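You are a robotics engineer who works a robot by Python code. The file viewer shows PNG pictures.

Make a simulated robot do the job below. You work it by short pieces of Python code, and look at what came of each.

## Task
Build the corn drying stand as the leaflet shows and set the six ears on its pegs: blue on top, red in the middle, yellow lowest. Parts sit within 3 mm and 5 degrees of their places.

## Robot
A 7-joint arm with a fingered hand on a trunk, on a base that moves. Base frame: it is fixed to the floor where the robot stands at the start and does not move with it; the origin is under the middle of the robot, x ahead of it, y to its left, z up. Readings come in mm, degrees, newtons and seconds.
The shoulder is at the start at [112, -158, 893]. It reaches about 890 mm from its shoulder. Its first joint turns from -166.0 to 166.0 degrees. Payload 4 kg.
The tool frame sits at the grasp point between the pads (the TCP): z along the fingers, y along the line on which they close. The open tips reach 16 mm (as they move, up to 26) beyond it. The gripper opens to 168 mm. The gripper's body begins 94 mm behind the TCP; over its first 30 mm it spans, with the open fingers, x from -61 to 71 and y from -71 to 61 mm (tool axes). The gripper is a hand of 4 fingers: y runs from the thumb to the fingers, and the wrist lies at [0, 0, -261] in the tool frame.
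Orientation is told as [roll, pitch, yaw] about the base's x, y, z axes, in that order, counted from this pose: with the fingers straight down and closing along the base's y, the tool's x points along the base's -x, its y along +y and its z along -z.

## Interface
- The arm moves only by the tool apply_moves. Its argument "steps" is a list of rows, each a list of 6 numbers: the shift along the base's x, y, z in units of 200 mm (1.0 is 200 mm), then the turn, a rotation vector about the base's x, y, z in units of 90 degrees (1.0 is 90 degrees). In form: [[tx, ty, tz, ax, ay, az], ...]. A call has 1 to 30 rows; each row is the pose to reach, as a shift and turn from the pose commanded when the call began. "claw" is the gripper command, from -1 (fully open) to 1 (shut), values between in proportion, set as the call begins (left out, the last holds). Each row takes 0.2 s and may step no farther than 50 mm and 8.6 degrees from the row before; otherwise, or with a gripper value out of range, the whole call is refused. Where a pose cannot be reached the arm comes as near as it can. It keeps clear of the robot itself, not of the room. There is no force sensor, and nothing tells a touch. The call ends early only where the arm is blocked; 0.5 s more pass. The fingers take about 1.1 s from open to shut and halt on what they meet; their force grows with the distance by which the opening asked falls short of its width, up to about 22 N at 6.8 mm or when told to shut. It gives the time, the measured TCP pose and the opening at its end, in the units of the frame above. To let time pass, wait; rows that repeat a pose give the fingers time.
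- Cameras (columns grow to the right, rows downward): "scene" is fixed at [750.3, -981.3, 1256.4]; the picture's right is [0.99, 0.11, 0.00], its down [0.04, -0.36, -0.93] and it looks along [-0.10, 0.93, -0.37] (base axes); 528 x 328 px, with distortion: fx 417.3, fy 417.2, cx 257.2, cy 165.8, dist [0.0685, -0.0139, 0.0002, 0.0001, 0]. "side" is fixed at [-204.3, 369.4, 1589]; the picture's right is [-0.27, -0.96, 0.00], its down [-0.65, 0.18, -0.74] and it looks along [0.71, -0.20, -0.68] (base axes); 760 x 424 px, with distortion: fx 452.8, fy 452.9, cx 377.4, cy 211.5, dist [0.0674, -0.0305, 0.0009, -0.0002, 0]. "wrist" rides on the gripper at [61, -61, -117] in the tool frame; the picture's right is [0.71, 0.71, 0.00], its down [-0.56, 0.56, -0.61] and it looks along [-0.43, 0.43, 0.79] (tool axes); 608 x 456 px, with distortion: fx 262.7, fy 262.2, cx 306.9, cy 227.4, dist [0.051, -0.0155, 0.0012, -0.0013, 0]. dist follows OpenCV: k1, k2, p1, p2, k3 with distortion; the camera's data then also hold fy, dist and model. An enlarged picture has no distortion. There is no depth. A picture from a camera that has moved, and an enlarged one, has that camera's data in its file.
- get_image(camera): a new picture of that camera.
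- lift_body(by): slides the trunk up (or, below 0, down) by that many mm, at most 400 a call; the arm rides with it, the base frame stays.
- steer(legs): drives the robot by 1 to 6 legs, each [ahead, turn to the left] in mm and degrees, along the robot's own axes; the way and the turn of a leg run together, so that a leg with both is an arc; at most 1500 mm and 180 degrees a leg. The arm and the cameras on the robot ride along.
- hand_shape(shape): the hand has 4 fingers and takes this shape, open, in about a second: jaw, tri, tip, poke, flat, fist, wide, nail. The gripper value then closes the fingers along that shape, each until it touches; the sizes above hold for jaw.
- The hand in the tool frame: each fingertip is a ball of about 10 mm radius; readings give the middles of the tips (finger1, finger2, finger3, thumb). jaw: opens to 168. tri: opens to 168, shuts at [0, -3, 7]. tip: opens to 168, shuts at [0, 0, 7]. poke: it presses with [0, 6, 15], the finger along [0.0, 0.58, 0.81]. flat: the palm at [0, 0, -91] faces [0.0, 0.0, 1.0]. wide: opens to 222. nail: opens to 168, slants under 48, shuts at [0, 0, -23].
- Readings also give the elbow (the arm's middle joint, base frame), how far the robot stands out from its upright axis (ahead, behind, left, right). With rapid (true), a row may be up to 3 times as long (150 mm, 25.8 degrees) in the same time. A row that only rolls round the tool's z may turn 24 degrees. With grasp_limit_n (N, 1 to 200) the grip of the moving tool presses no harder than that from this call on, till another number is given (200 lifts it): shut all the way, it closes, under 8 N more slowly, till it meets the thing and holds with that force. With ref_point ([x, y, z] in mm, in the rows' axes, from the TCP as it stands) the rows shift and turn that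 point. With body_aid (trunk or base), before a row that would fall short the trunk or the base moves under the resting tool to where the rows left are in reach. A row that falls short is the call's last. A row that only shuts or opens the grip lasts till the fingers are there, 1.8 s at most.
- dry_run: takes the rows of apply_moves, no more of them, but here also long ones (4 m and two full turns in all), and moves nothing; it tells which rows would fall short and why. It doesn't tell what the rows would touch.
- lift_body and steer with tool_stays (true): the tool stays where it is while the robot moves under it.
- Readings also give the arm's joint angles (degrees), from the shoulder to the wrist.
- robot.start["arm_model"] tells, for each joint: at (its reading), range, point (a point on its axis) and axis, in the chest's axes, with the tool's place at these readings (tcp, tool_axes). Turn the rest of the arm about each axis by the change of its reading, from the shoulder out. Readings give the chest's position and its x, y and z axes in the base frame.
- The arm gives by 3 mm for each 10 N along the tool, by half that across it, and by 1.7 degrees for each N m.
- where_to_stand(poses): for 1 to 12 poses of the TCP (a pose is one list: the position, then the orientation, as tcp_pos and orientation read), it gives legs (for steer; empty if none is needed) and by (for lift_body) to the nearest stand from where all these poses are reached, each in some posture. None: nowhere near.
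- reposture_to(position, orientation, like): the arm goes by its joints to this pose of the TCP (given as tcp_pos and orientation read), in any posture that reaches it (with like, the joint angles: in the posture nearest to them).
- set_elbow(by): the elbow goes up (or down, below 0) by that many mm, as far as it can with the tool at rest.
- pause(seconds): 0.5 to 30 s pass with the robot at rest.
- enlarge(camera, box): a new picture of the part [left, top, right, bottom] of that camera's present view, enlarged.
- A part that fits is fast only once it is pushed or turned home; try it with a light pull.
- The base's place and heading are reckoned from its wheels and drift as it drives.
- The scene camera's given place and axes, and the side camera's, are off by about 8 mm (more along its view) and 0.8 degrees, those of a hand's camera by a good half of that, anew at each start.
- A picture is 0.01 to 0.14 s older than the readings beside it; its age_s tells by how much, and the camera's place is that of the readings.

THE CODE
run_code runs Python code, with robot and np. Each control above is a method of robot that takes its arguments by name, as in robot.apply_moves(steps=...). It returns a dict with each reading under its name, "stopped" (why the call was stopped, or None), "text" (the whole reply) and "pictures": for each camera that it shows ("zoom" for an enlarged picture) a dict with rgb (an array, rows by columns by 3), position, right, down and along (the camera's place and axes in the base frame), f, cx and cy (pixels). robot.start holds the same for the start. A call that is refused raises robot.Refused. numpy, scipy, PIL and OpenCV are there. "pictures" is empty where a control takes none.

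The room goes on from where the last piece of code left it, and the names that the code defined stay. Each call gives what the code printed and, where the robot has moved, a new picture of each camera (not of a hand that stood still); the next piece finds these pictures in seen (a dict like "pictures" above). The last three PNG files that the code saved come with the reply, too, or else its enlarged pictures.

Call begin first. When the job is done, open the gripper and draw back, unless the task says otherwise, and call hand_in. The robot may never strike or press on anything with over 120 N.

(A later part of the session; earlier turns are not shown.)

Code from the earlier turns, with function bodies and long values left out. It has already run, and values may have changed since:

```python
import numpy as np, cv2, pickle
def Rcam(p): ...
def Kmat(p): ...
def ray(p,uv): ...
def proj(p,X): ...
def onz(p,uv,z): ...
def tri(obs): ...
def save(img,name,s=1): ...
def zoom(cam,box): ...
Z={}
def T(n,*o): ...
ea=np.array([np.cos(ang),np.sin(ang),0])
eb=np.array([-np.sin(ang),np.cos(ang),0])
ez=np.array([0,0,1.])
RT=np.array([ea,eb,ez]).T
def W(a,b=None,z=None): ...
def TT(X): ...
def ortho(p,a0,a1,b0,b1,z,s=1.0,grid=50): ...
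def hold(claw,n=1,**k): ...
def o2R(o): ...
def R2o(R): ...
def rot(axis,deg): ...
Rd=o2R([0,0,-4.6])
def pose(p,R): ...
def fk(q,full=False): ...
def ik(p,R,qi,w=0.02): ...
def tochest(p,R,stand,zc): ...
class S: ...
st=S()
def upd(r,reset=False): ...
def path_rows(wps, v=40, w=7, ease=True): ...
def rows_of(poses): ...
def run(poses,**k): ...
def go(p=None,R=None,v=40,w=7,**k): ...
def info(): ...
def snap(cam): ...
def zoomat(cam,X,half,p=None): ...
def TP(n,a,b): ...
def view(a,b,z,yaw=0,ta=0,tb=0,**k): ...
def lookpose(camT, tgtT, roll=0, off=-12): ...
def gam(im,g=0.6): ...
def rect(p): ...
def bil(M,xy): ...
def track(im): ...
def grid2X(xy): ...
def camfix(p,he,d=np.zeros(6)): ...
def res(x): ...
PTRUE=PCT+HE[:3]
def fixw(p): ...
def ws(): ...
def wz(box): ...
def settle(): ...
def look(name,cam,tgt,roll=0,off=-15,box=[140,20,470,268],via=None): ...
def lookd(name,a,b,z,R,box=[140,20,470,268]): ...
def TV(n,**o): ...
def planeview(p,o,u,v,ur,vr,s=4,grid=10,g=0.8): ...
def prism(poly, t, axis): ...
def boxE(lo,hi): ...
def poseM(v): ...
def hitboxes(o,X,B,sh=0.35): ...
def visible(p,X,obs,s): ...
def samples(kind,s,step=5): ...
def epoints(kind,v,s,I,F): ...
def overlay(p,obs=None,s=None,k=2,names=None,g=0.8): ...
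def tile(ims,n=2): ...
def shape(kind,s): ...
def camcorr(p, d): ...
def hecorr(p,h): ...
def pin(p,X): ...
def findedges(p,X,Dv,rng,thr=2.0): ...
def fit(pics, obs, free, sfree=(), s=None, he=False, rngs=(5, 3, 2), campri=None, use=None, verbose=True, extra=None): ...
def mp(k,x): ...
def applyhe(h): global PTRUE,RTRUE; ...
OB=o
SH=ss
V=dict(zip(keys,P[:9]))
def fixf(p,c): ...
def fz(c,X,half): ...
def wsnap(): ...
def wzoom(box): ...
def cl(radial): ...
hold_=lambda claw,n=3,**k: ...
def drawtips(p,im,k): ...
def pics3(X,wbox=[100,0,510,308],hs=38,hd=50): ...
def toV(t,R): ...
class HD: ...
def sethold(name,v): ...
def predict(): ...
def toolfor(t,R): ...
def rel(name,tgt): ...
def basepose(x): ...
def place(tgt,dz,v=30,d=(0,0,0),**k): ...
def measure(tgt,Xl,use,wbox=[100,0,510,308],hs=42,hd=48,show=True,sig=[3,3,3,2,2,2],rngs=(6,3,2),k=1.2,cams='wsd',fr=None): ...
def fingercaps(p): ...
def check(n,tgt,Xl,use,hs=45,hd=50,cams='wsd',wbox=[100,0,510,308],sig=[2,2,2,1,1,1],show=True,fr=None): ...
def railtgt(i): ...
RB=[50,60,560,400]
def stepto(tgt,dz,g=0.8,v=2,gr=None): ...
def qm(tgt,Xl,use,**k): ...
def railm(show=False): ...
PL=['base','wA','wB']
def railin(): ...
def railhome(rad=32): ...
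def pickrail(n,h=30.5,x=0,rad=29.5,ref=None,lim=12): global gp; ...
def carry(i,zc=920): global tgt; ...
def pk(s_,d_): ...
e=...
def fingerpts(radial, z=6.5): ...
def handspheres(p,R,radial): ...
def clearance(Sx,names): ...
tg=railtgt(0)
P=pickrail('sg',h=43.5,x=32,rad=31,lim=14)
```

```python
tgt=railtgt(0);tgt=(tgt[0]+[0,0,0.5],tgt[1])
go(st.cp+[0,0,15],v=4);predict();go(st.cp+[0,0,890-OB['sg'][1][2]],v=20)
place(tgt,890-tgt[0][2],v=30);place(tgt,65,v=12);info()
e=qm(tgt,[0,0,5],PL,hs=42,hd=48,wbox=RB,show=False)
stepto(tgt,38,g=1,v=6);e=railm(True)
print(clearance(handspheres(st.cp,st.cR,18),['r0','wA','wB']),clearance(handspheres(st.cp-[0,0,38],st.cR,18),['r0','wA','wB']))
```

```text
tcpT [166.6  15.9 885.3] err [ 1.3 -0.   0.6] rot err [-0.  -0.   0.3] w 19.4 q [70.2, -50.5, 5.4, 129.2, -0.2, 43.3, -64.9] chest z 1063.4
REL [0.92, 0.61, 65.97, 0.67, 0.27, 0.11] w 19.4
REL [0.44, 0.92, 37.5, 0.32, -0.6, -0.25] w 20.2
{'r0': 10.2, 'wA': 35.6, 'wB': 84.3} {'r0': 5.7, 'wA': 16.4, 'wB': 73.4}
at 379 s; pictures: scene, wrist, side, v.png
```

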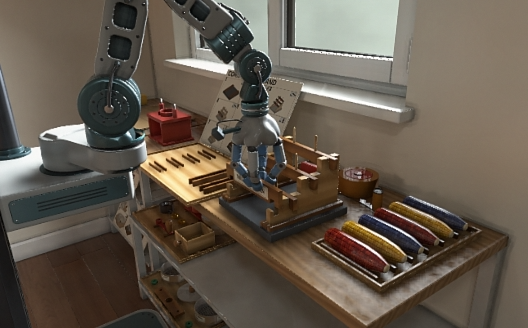

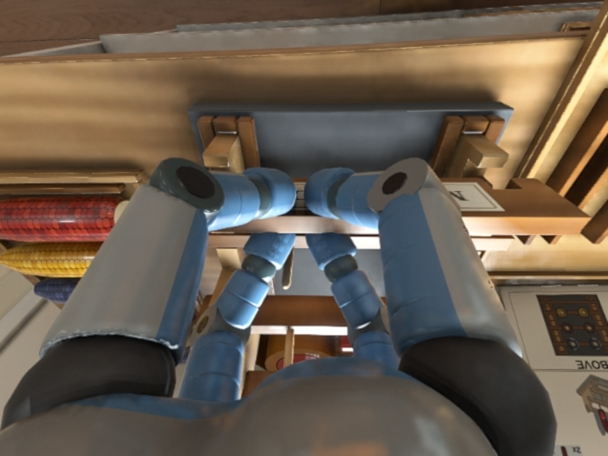

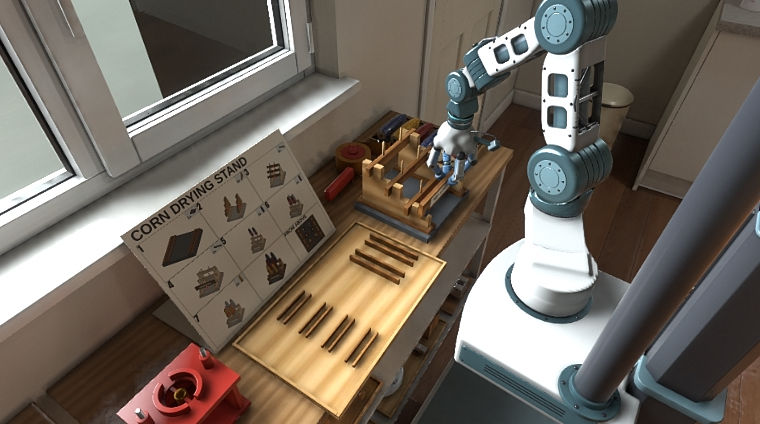

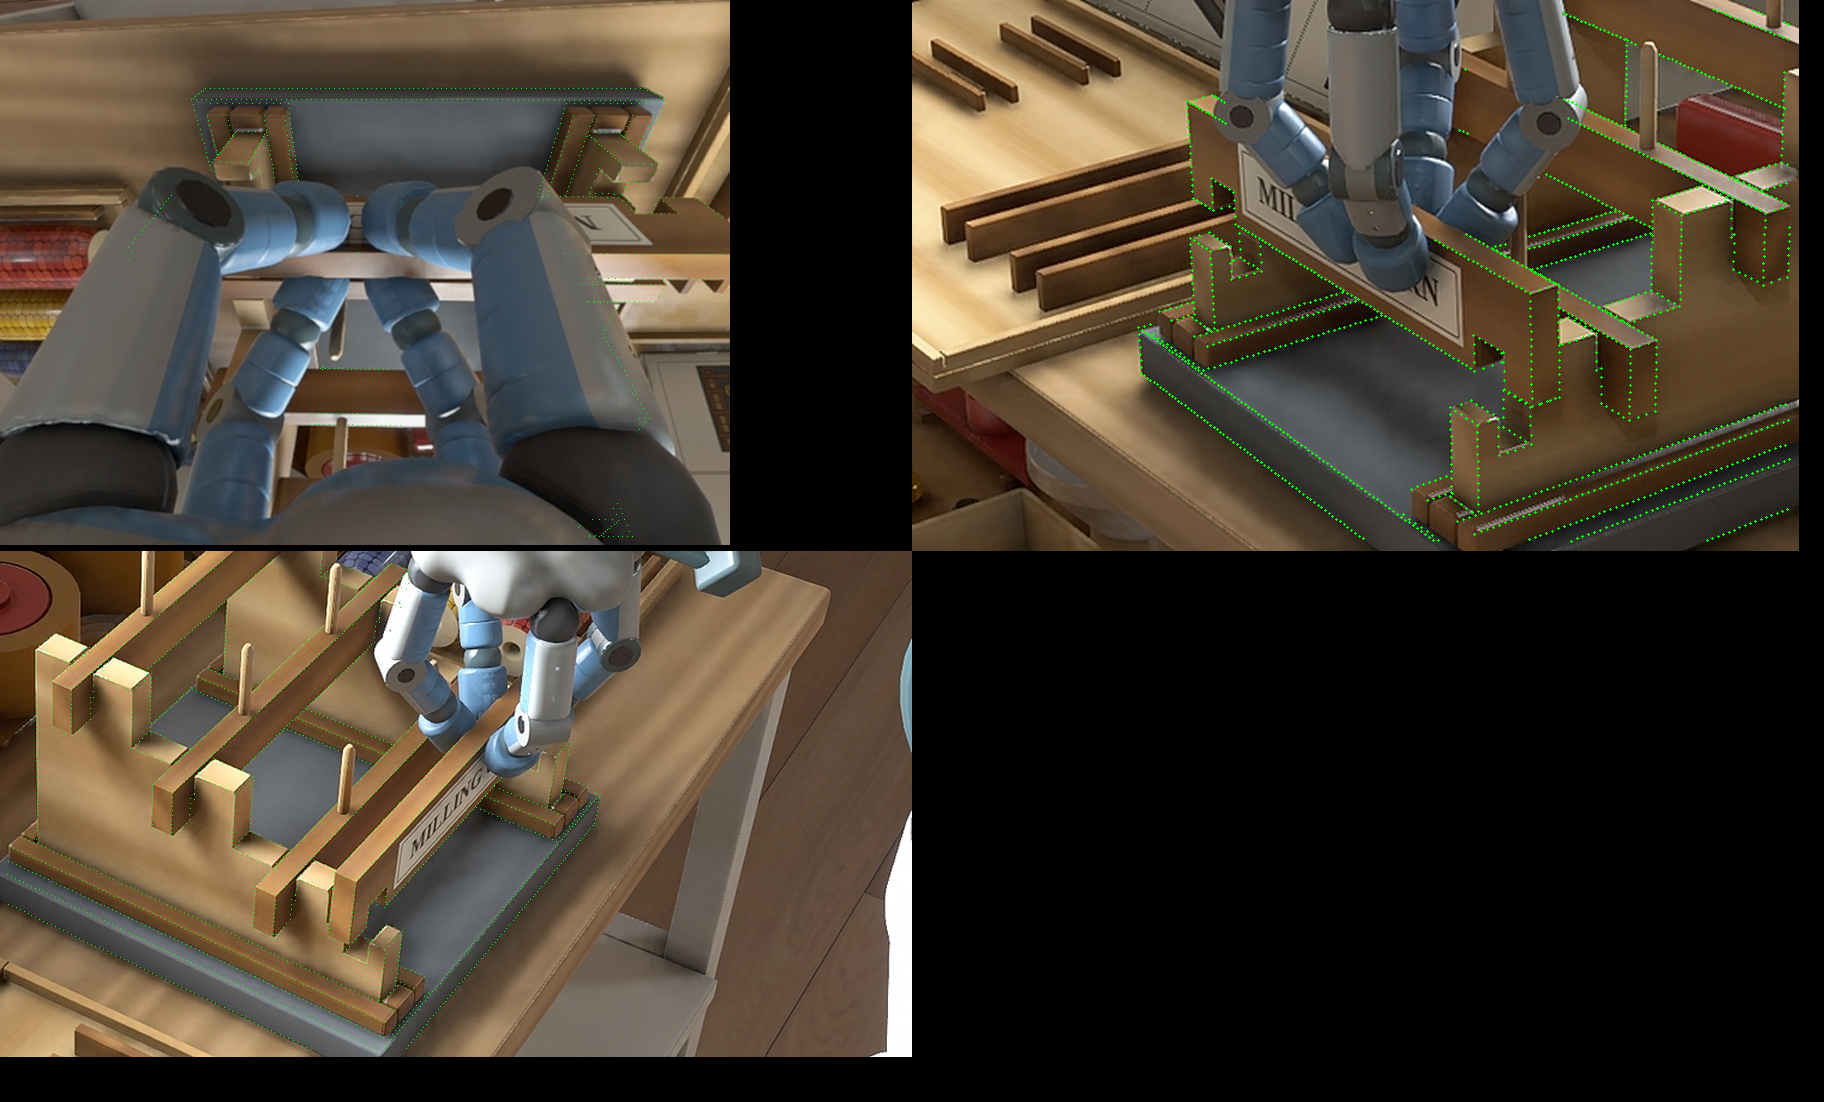

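```python
e=railin()
if e[2]<12.3 and abs(e[4])<0.6:
    stepto(tgt,4,g=0.6,v=2);e=railm();assert e[2]<5.5 and abs(e[4])<0.7
    stepto(tgt,-1.0,g=0.5,v=1.5);e=railm(True)
    print([(rad,clearance(handspheres(st.p,st.R,rad),['r0','sg'])) for rad in (24,26,28)])
```

```text
REL [-0.13, 0.09, 30.63, 0.17, 0.73, -0.29] w 19.8
REL [0.13, -0.14, 17.02, 0.04, -0.43, 0.19] w 19.9
REL [-0.0, 0.06, 16.03, 0.3, -0.08, 0.15] w 19.8
REL [0.06, -0.14, 11.42, -0.14, 0.05, -0.25] w 20.3
REL [-0.12, 0.02, 3.81, 0.06, -0.14, -0.21] w 19.8
REL [0.07, 0.13, -0.21, -0.38, 0.05, -0.1] w 20.6
[(24, {'r0': 1.2, 'sg': -0.5}), (26, {'r0': 0.1, 'sg': 1.0}), (28, {'r0': -1.0, 'sg': 2.4})]
at 391 s; pictures: scene, wrist, side, v.png
```

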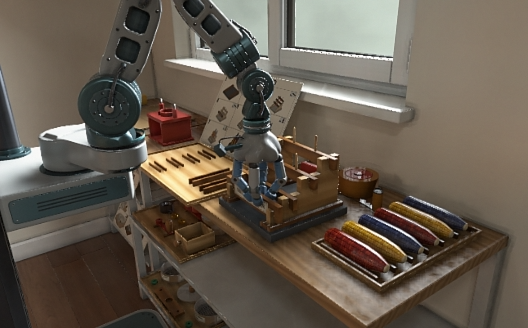

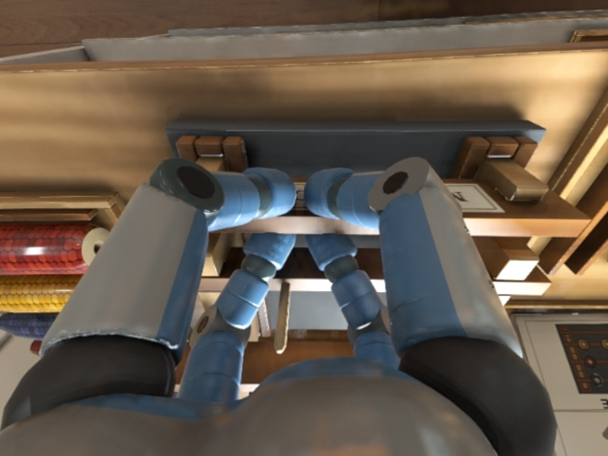

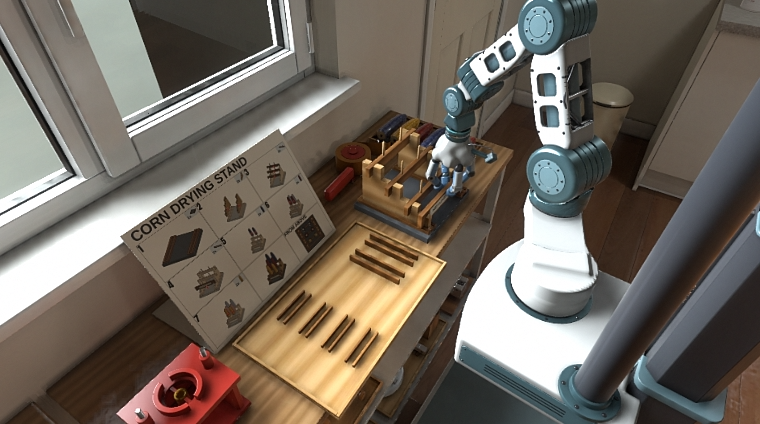

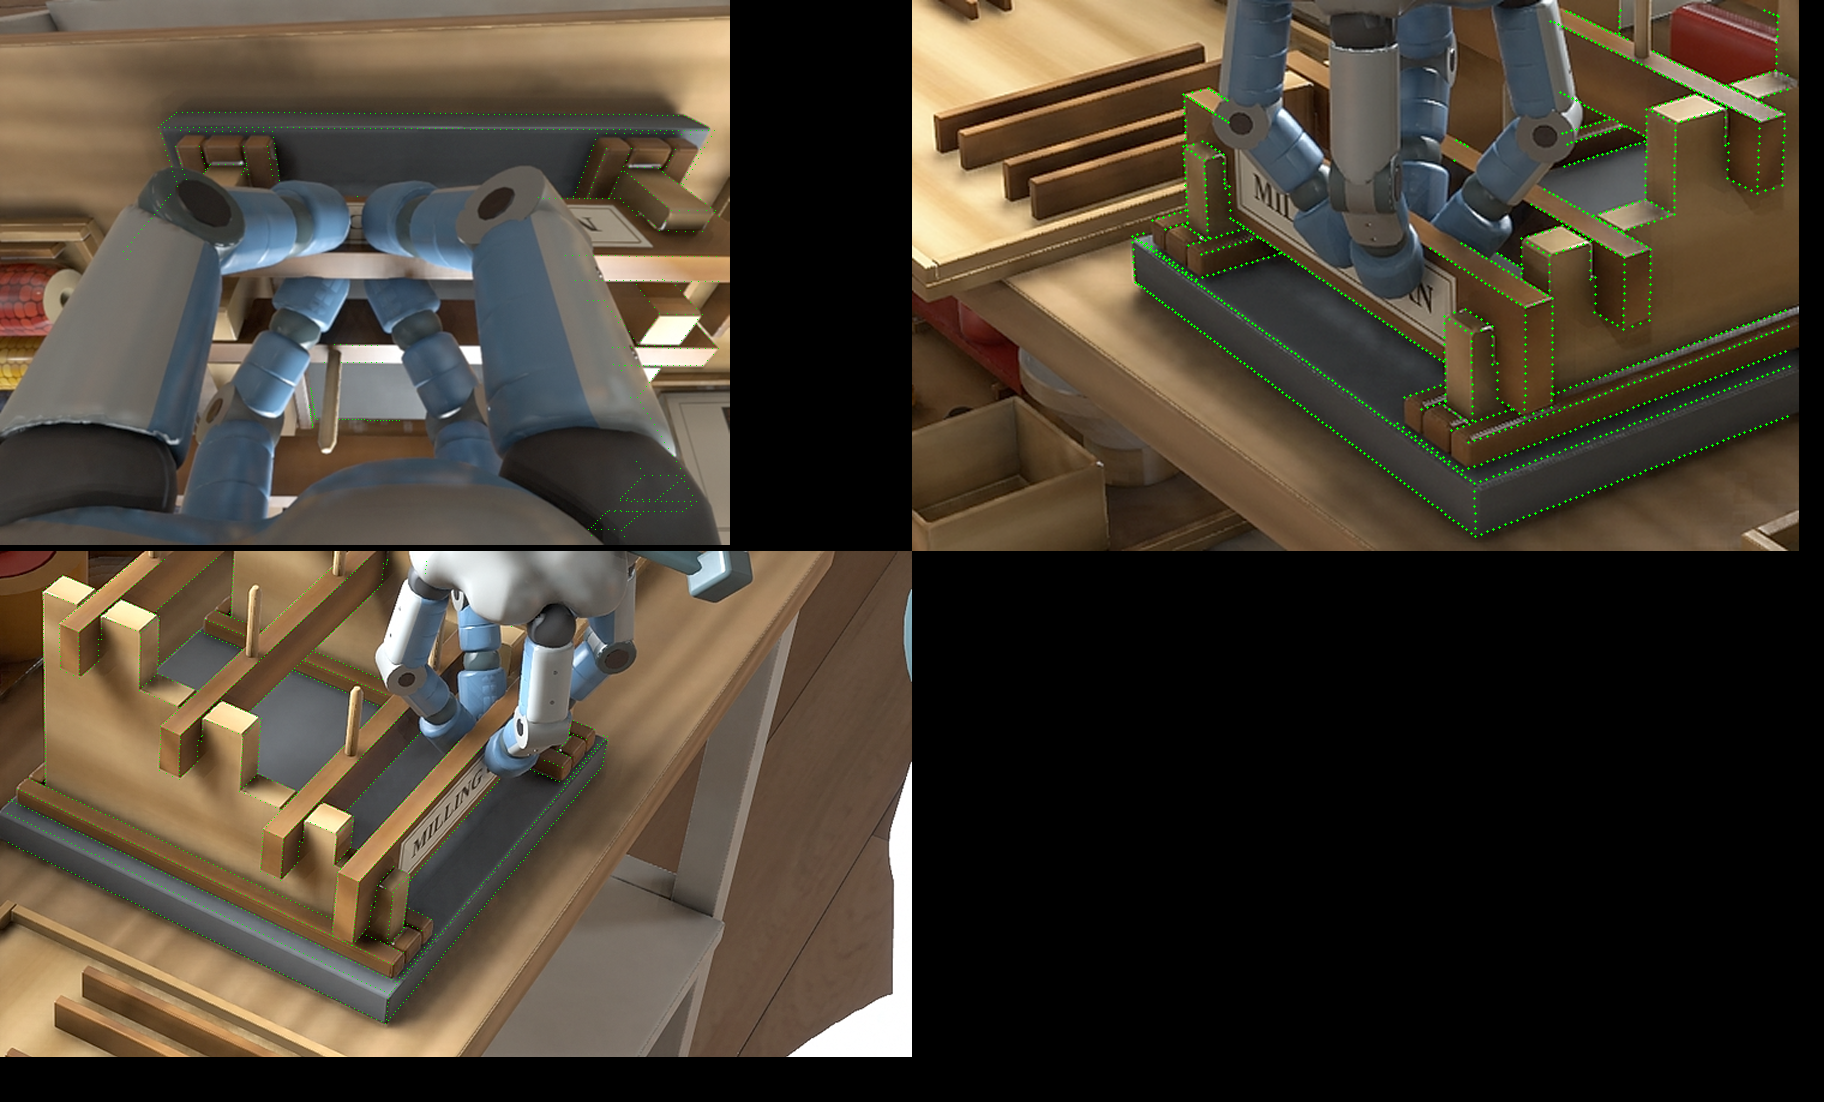

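```python
hold_(cl(21),n=3);print(st.r['fingertips']);hold_(cl(25.5),n=3);settle();print(st.r['fingertips'])
go(st.cp+[0,0,8],v=2);settle()
go(st.cp+[0,0,22]-eb*3,v=5);go(st.cp+[0,0,70]-eb*10,v=15);settle();PL.append('sg')
P=check('sg',tgt,[0,0,15],[k for k in PL if k!='sg'],wbox=RB,hs=52,hd=56,fr={'r0':[1,1,1,.5,.5,.5]})
print(rel('r0',railtgt(1)))
```

```text
[[18.9, -0.4, 6.2], [0.2, 20.6, 6.3], [-19.6, -0.3, 6.4], [0.0, -18.9, 6.0]]
[[25.1, 0.6, 5.7], [0.6, 25.1, 5.8], [-25.0, 0.1, 7.4], [-0.5, -24.3, 7.0]]
sg [132.84, 18.1, 777.47, -0.42, 0.0, -1.11] sd [0.31, 0.21, 0.25, 0.34, 0.15, 0.09] n 182 med 0.22
r0 [133.14, 60.58, 797.61, -0.46, 0.04, -0.83] sd [0.44, 0.23, 0.27, 0.4, 0.17, 0.13] n 123 med 0.2
 cam 0 [0.25, 0.48, -0.17, 0.05, -0.03, -0.03]
 cam scene [-0.06, -0.04, 0.04, 0.0, -0.0, 0.0]
 cam side [0.11, -0.11, -0.12, 0.0, 0.0, -0.01]
REL [0.17, -0.15, -0.03, -0.42, -0.0, -0.26]
[-0.2  0.2  0.6 -0.5  0.   0. ]
at 400 s; pictures: scene, wrist, side, v.png
```

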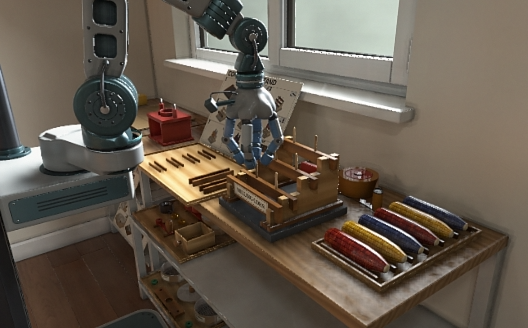

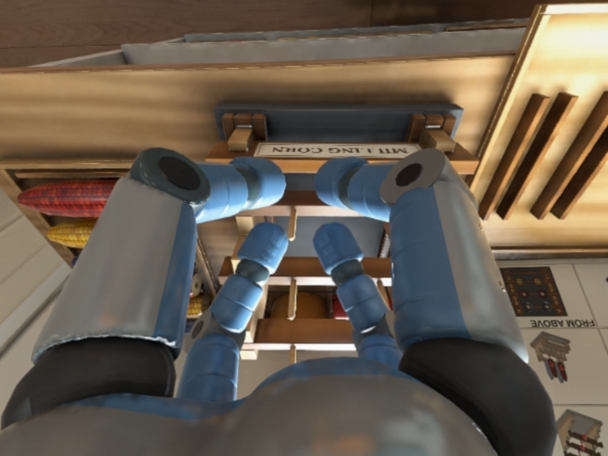

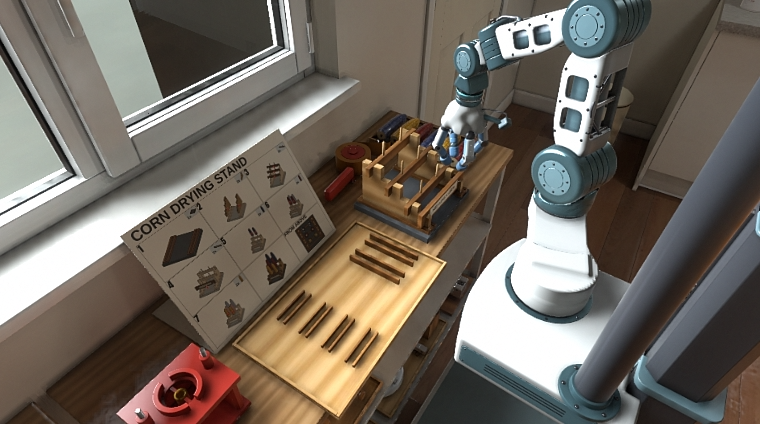

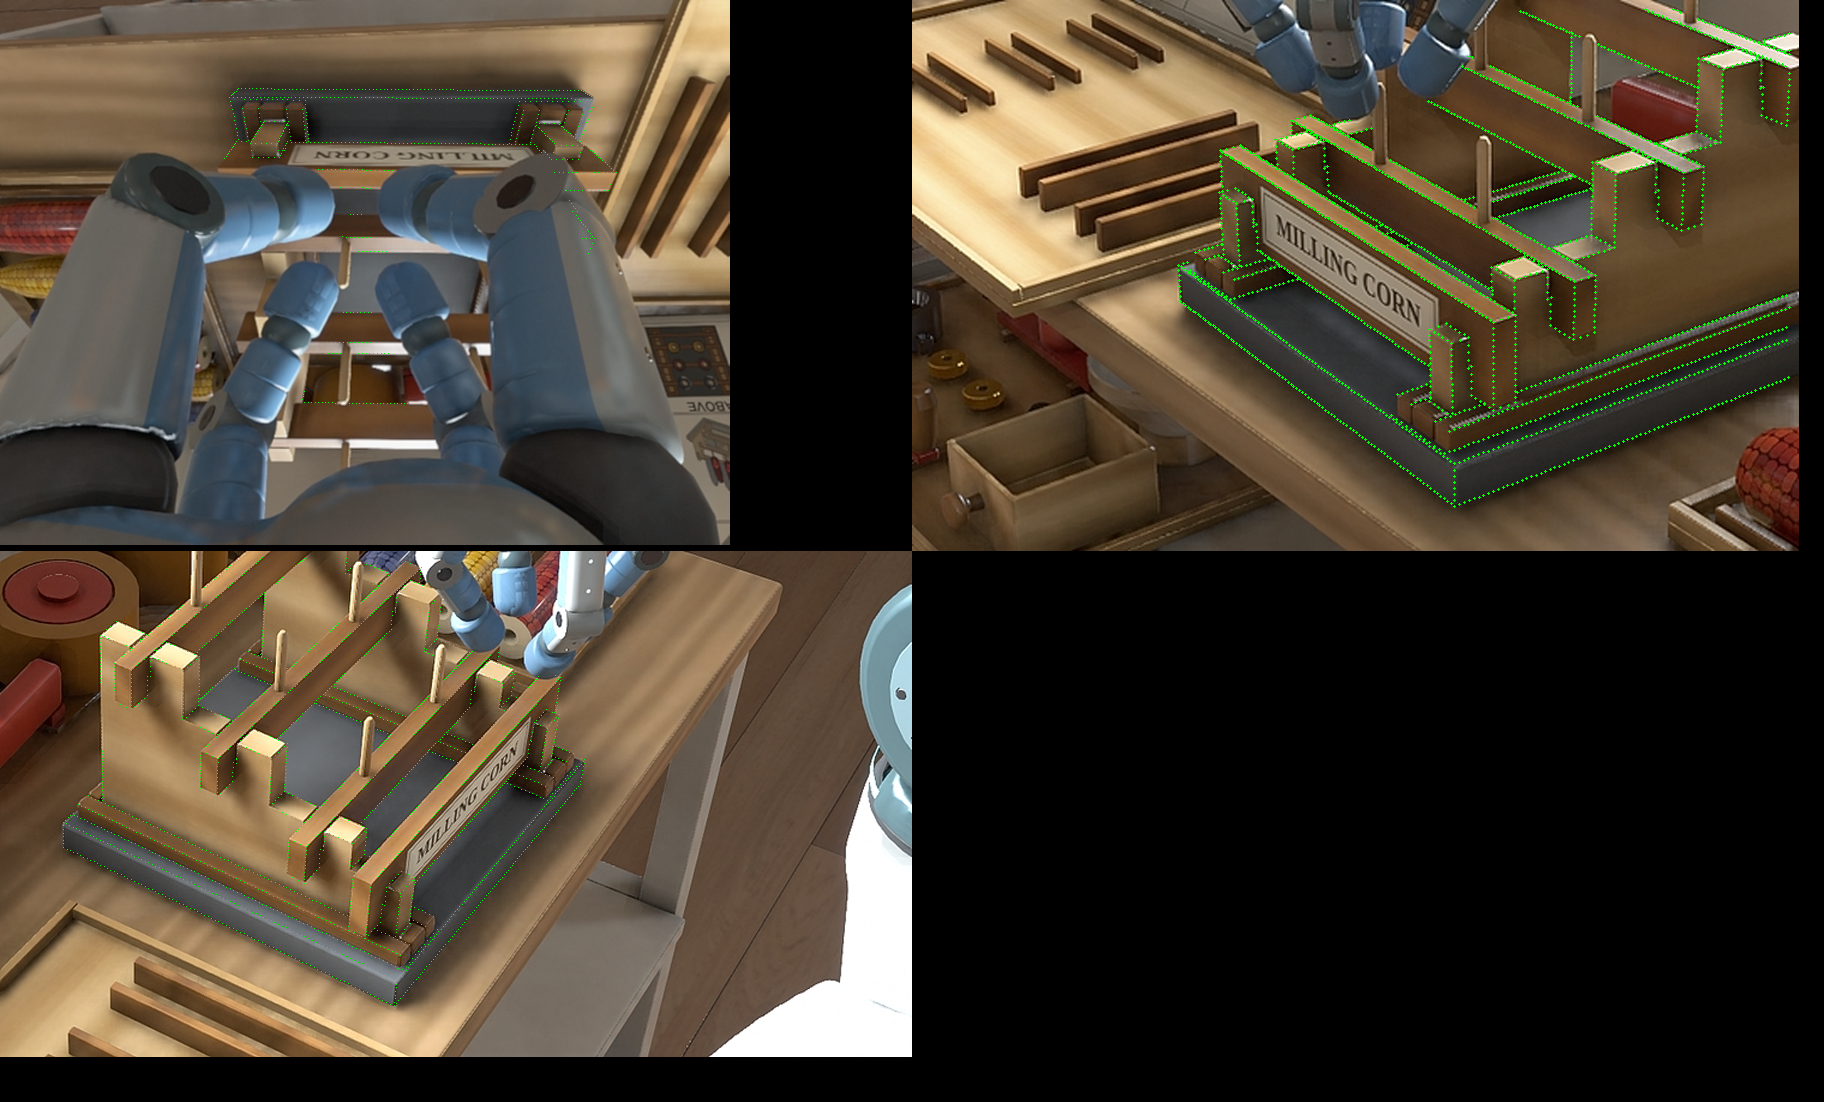

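```python
go(W(165,0,990),Rd,claw=-1)
cands={'e1':(W(370,120,930),Rd),'e2':(W(370,190,930),rot(ez,-90)@rot(ea,-10)@Rd),'e3':(W(380,130,880),rot(ez,-90)@Rd)}
for k,(p_,R_) in cands.items(): print(k,robot.dry_run(steps=rows_of([(p_,R_)]))['text'][:200])
go(W(370,60,990),Rd)
lookd('e1',370,120,930,Rd,box=[120,0,490,278])
Z['e_sc']=fz('scene',W(400,240,765),52);Z['e_sd']=fz('side',W(400,240,765),36)
save(tile([V['e1']['rgb'],Z['e_sc']['rgb'],Z['e_sd']['rgb']]),'v.png',1.3)
```

```text
e1 every row is in reach
fingertips at the last pose, as now bent (base frame): [[774.0, -166.0, 923.0], [875.0, -80.0, 923.0], [961.0, -181.0, 923.0], [860.0, -266.0, 923.0]]
e2 would fall short: row 1 (row 1: the arm can't take that pose from this posture; short by 67.0 mm and 20.0 degrees; no clear posture reaches the last pose from here; it does with the base 100.0 mm ahea
e3 every row is in reach
fingertips at the last pose, as now bent (base frame): [[890.0, -81.0, 873.0], [975.0, -182.0, 873.0], [875.0, -267.0, 873.0], [789.0, -167.0, 873.0]]
e1 tcpT [369.6 119.2 930.2] err [-0.4 -0.8  0.2] rot err [0.1 0.  0.2] w 168.0 q [63.4, -23.4, 40.8, 65.9, -0.7, 73.2, -85.8] chest z 1063.7
at 406 s; pictures: scene, wrist, side, v.png
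```

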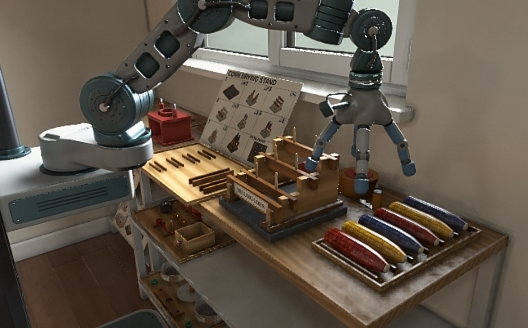

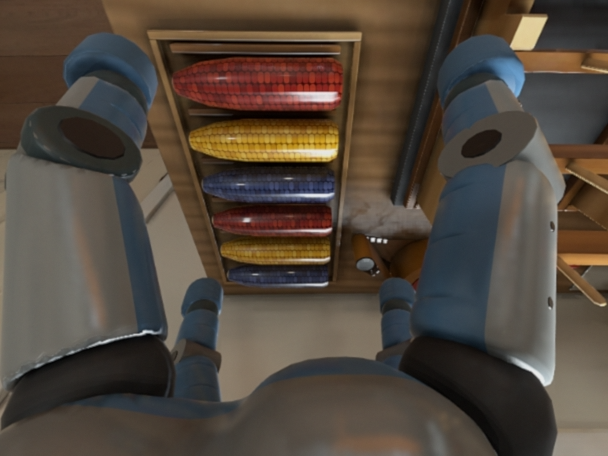

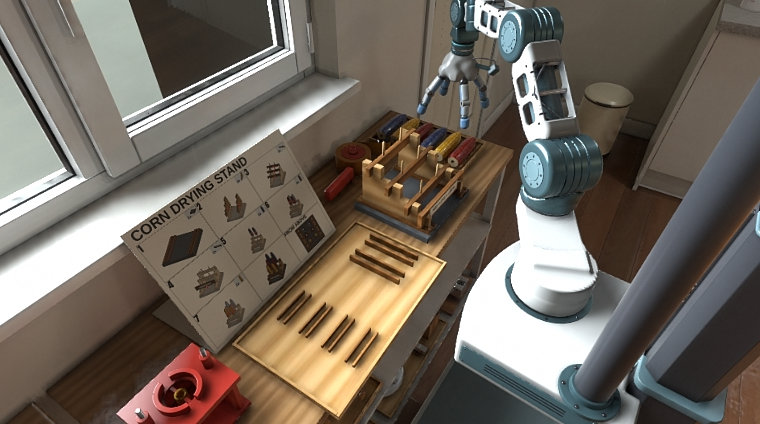

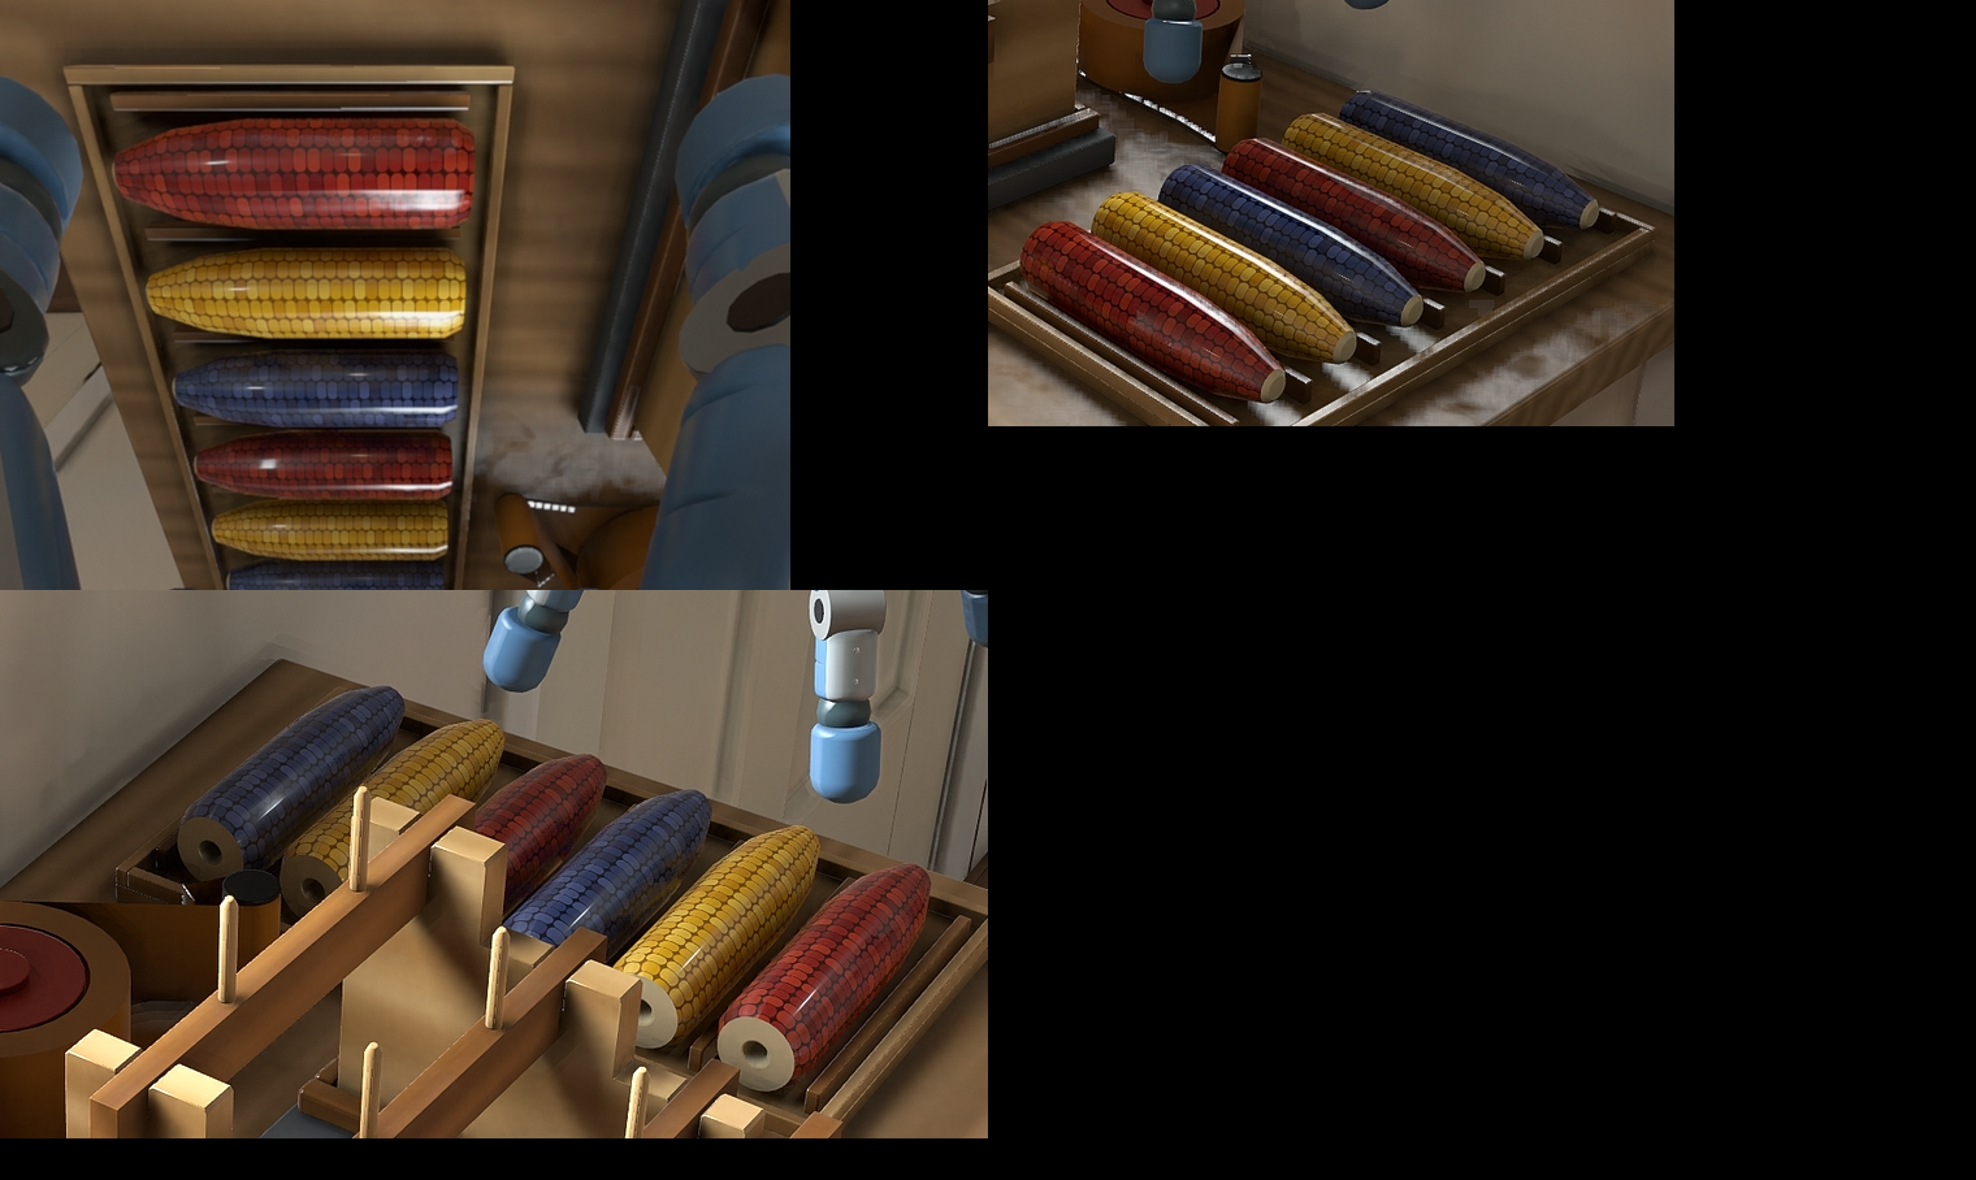

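```python
def u(x,y,ox=0,oy=0,k=1.3): return (np.array([x-ox,y-oy])+.5)/k-.5
for uv in [(116,172),(474,174),(147,293),(466,294),(173,386),(458,388),(195,465),(452,465),(212,528),(447,528)]: print(TT(onz(V['e1'],u(*uv),767.4)),end=' ')
print()
for uv in [(755,1049),(645,1010),(314,887),(210,850)]: print(TT(onz(Z['e_sd'],u(*uv,0,590),767.4)),end=' ')
print()
for uv in [(1274,384),(1345,347),(1412,311),(1476,276),(1534,245),(1590,213)]: print(TT(onz(Z['e_sc'],u(*uv,988,0),767.4)),end=' ')
print()
save(planeview(V['e1'],W(0,0,767.4),ea,eb,(290,520),(40,230),5.5),'o1.png')
Z['e_sd0']=fixf(Z['sd_ears'],'side')
save(planeview(Z['e_sd0'],W(326,0,0),eb,ez,(40,300),(730,800),5.5),'o2.png')
```

```text
[487.9  81.4 767.4] [333.1  81.1 767.4] [488.4 134.2 767.4] [332.3 133.6 767.4] [487.8 185.3 767.4] [332.4 185.4 767.4] [487.2 238.8 767.4] [332.3 237.7 767.4] [487.  290.4 767.4] [332.2 289.3 767.4] 
[338.   84.2 767.4] [336.8 133.3 767.4] [336.5 292.  767.4] [335.3 344.2 767.4] 
[486.8  84.5 767.4] [487.2 135.  767.4] [486.9 186.7 767.4] [486.3 240.  767.4] [486.1 290.7 767.4] [484.7 344.8 767.4]
at 406 s; pictures: o1.png, o2.png
```

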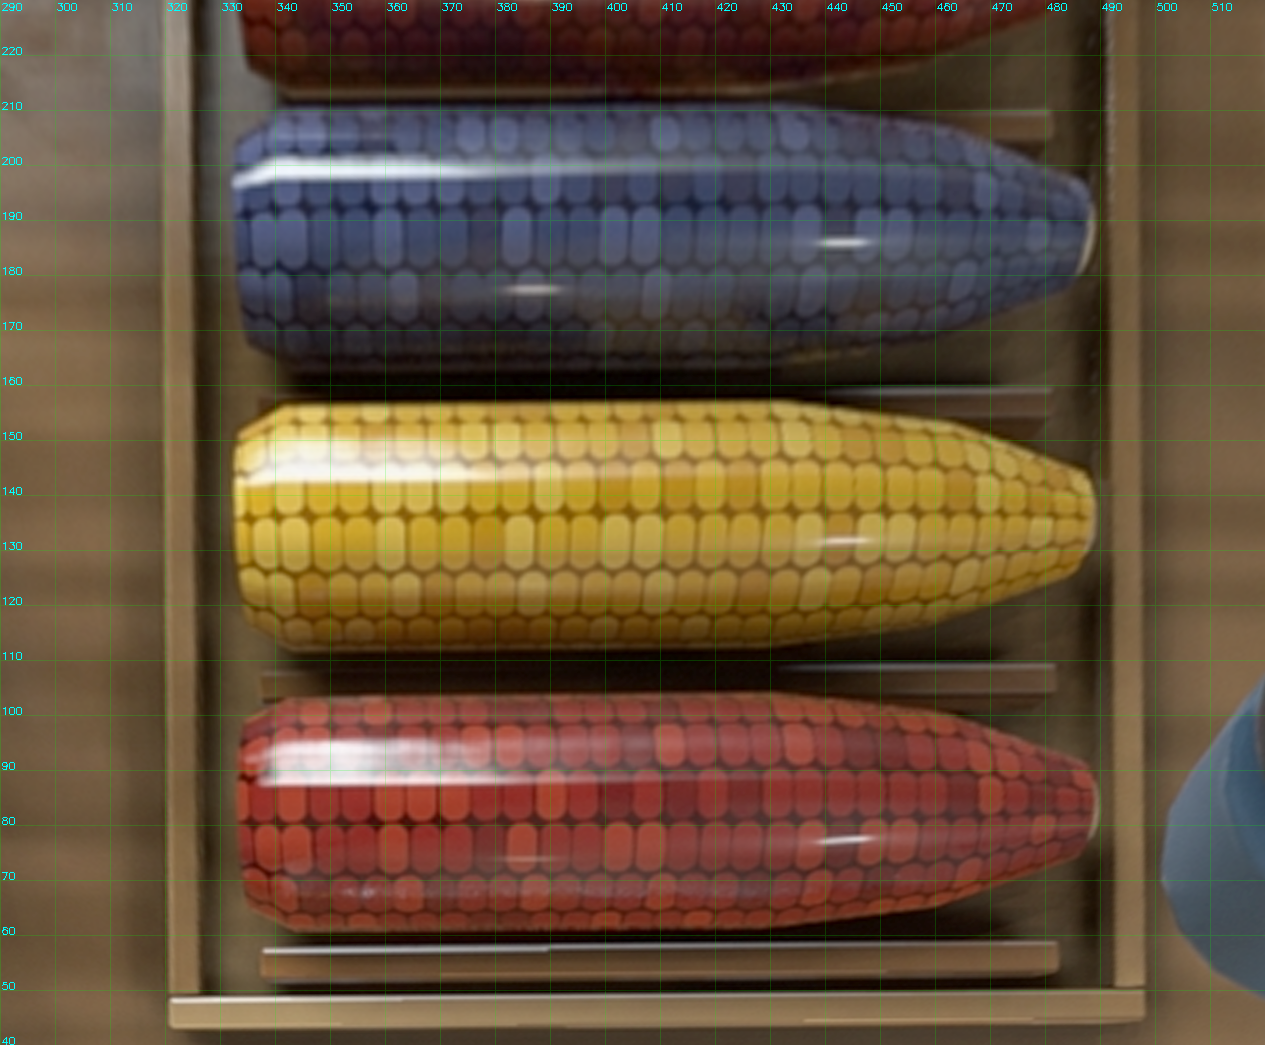

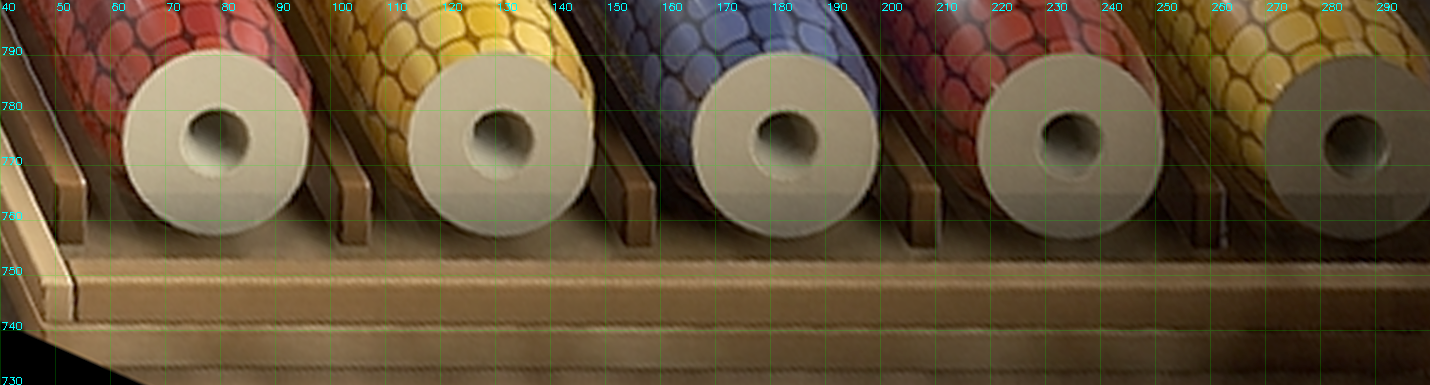

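```python
print('table back right',TT(onz(Z['e_sd'],u(278,660,0,590),742.4)),'back edge',TT(onz(Z['e_sd'],u(5,880,0,590),742.4)),TT(onz(Z['e_sc'],u(1670,213,988,0),742.4)))
Z['sill_sc']=fz('scene',W(255,370,980),28);Z['sill_sd']=fz('side',W(255,370,980),36)
def pickR(tilt,yaw=-90,eyaw=0.5,lean=0): return rot(ez,eyaw)@rot(ea,lean)@rot(eb,tilt)@rot(ez,yaw)@Rd
print(pickR(10)[:,2]@RT)
Mflip=np.array([ez,-ea,-eb]).T@RT.T   # a->z, b->-a, z->-b
def placeR(Rp,psi): return rot(ez,psi)@Mflip@Rp
print(placeR(pickR(10,eyaw=0),0)[:,2]@RT,(placeR(pickR(10,eyaw=0),0)@PTRUE)@RT)
def evalpose(p,R,stand,zc,qi):
    pc,Rc=tochest(p,R,stand,zc);q,e=ik(pc,Rc,qi,w=0.05);_,_,pts=fk(q,True)
    return q,e,pts
for stand in [(250,-345,90),(320,-345,90),(400,-345,90)]:
    print(stand)
    for nm,p_,R_ in [('pick6',W(424,343,785),pickR(10)),('pick6up',W(424,330,900),pickR(10)),('pick1',W(424,82,785),pickR(10))]:
        q,e,pts=evalpose(p_,R_,stand,1063,np.array([30,-30,30,90,0,50,40.]));print('  ',nm,q,round(e,1))
    for psi in (-15,0,20):
      for nm,p_ in [('blueL',W(93,181,985)),('yelL',W(91,61,915)),('yelR',W(175,60,915))]:
        q,e,pts=evalpose(p_,placeR(pickR(10,eyaw=0),psi),stand,1063,np.array([40,-100,0,130,0,-30,-30.]));print('  ',psi,nm,q,round(e,1),'wrist',pts[5],'sh',pts[2][:2])
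```

```text
table back right [525.4 429.4 742.4] back edge [296.8 426.  742.4] [489.3 424.2 742.4]
[-0.2 -0.  -1. ]
[ 0.   1.  -0.2] [  -3.9 -126.2  -63.8]
(250, -345, 90)
   pick6 [ 21.4  -0.2  59.   64.4 -18.3  59.   38.8] 0.0
   pick6up [ 22.7   0.3  46.3  63.9 -30.1  71.5  50. ] 0.0
   pick1 [ 83.8 -72.5  32.7 115.3 -11.8  33.5  39.6] 0.0
   -15 blueL [  14.2 -108.    39.   132.9   82.2   19.8   39.9] 0.0 wrist [277.9 223.5 -32.9] sh [221.  -40.7]
   -15 yelL [  -1.2 -123.    49.9  139.    66.    45.2   68.5] 0.0 wrist [ 157.9  225.5 -102.9] sh [226.    3.4]
   -15 yelR [   8.7 -135.    49.5  147.    56.8   45.4   80.2] 17.1 wrist [ 164.8  161.5 -109.3] sh [224.1 -25. ]
   0 blueL [  41.1 -128.9   38.9  130.5   79.8   -0.3   34.2] 0.0 wrist [269.1 157.1 -32.9] sh [ 185.1 -109.1]
   0 yelL [   3.4 -135.    50.7  147.    63.    36.1   75.3] 11.6 wrist [ 152.6  173.1 -106.5] sh [225.7  -9.8]
   0 yelR [   9.1 -135.    56.4  147.    60.3   34.8   80. ] 66.4 wrist [ 175.5  151.8 -127. ] sh [223.9 -26.3]
   20 blueL [  65.  -135.    34.9  134.3   69.1  -36.2   23.7] 0.0 wrist [284.6  69.2 -32.9] sh [ 130.2 -150.5]
   20 yelL [  87.8 -135.    57.7  134.6  -84.  -115.  -124. ] 16.1 wrist [ 167.6   53.2 -111.9] sh [  66.5 -165.9]
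   20 yelR [ 112.8 -135.    48.8  142.4  -62.2  -92.5 -106.8] 0.0 wrist [ 163.7  -12.9 -102.7] sh [  -4.3 -153.1]
(320, -345, 90)
   pick6 [ 15.9  -0.9  54.2  73.6 -16.4  53.7  42.6] 0.0
   pick6up [ 17.9  -2.   40.4  74.  -24.7  66.5  51.2] 0.0
   pick1 [ 81.6 -81.6  31.3 118.  -11.6  30.2  50.4] 0.0
   -15 blueL [ -7.3 -87.2  39.7 130.7  82.8  20.7  38.4] 0.0 wrist [277.9 293.5 -32.9] sh [224.7  21. ]
   -15 yelL [ -19.1 -101.1   51.3  134.8   70.4   42.6   62.9] 0.0 wrist [ 157.9  295.5 -102.9] sh [216.8  54.5]
   -15 yelR [   2.3 -127.1   49.6  139.9   65.1   45.5   69.7] 0.0 wrist [ 156.9  211.5 -102.9] sh [225.9  -6.6]
   0 blueL [  19.4 -113.8   40.   128.1   81.1    6.3   34. ] 0.0 wrist [269.1 227.  -32.9] sh [216.6 -55. ]
   0 yelL [  -3.7 -123.4   51.3  139.    70.6   33.6   64.6] 0.0 wrist [ 149.1  229.  -102.9] sh [225.7  10.8]
   0 yelR [   3.8 -135.    51.5  147.    62.3   36.4   76.2] 21.3 wrist [ 154.7  170.8 -109.7] sh [225.7 -11.1]
   20 blueL [  52.6 -131.7   37.9  126.1   70.1  -25.9   21.6] 0.0 wrist [284.6 139.2 -32.9] sh [ 161.  -131.8]
   20 yelL [   7.7 -135.    54.7  147.    73.2   13.9   70.1] 22.1 wrist [ 171.4  165.9 -107.7] sh [224.5 -22.3]
   20 yelR [  88.7 -135.    56.7  136.3  -84.  -115.  -123.9] 8.3 wrist [ 165.1   47.8 -107.5] sh [  63.7 -166. ]
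(400, -345, 90)
   pick6 [  8.3  -0.3  51.3  79.3 -15.5  49.9  48.3] 0.0
   pick6up [ 10.7  -2.3  36.9  79.9 -22.2  63.   55.9] 0.0
   pick1 [ 74.8 -88.1  30.3 119.9 -11.   27.1  63. ] 0.0
   -15 blueL [-38.2 -49.   40.1 128.7  82.3  13.8  35.8] 0.0 wrist [277.9 373.5 -32.9] sh [190.5 102.7]
   -15 yelL [-42.2 -69.2  53.1 129.9  75.6  35.   55.9] 0.0 wrist [ 157.9  375.5 -102.9] sh [183.  111.5]
   -15 yelR [ -18.2 -102.6   51.2  135.    70.1   43.1   63.4] 0.0 wrist [ 156.9  291.5 -102.9] sh [217.7  51.9]
   0 blueL [ -4.1 -91.9  41.2 124.6  81.7   8.2  31.9] 0.0 wrist [269.1 307.  -32.9] sh [225.6  11.8]
   0 yelL [-23.1 -98.2  52.7 133.5  74.9  29.3  57.9] 0.0 wrist [ 149.1  309.  -102.9] sh [212.7  65.2]
   0 yelR [  -2.9 -124.7   51.2  139.3   70.3   34.    65. ] 0.0 wrist [ 148.1  225.  -102.9] sh [225.8   8.4]
   20 blueL [  30.7 -118.8   40.3  120.9   72.8  -17.    21.7] 0.0 wrist [284.6 219.2 -32.9] sh [202.8 -84.7]
   20 yelL [   3.  -125.8   53.5  137.    77.6   10.6   57.7] 0.0 wrist [ 164.6  221.2 -102.9] sh [225.8  -8.6]
   20 yelR [   7.7 -135.    54.9  147.    73.    14.2   70.4] 25.4 wrist [ 171.4  165.7 -108.5] sh [224.5 -22.1]
at 406 s; pictures: 629_zoom.png, 630_zoom.png
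```

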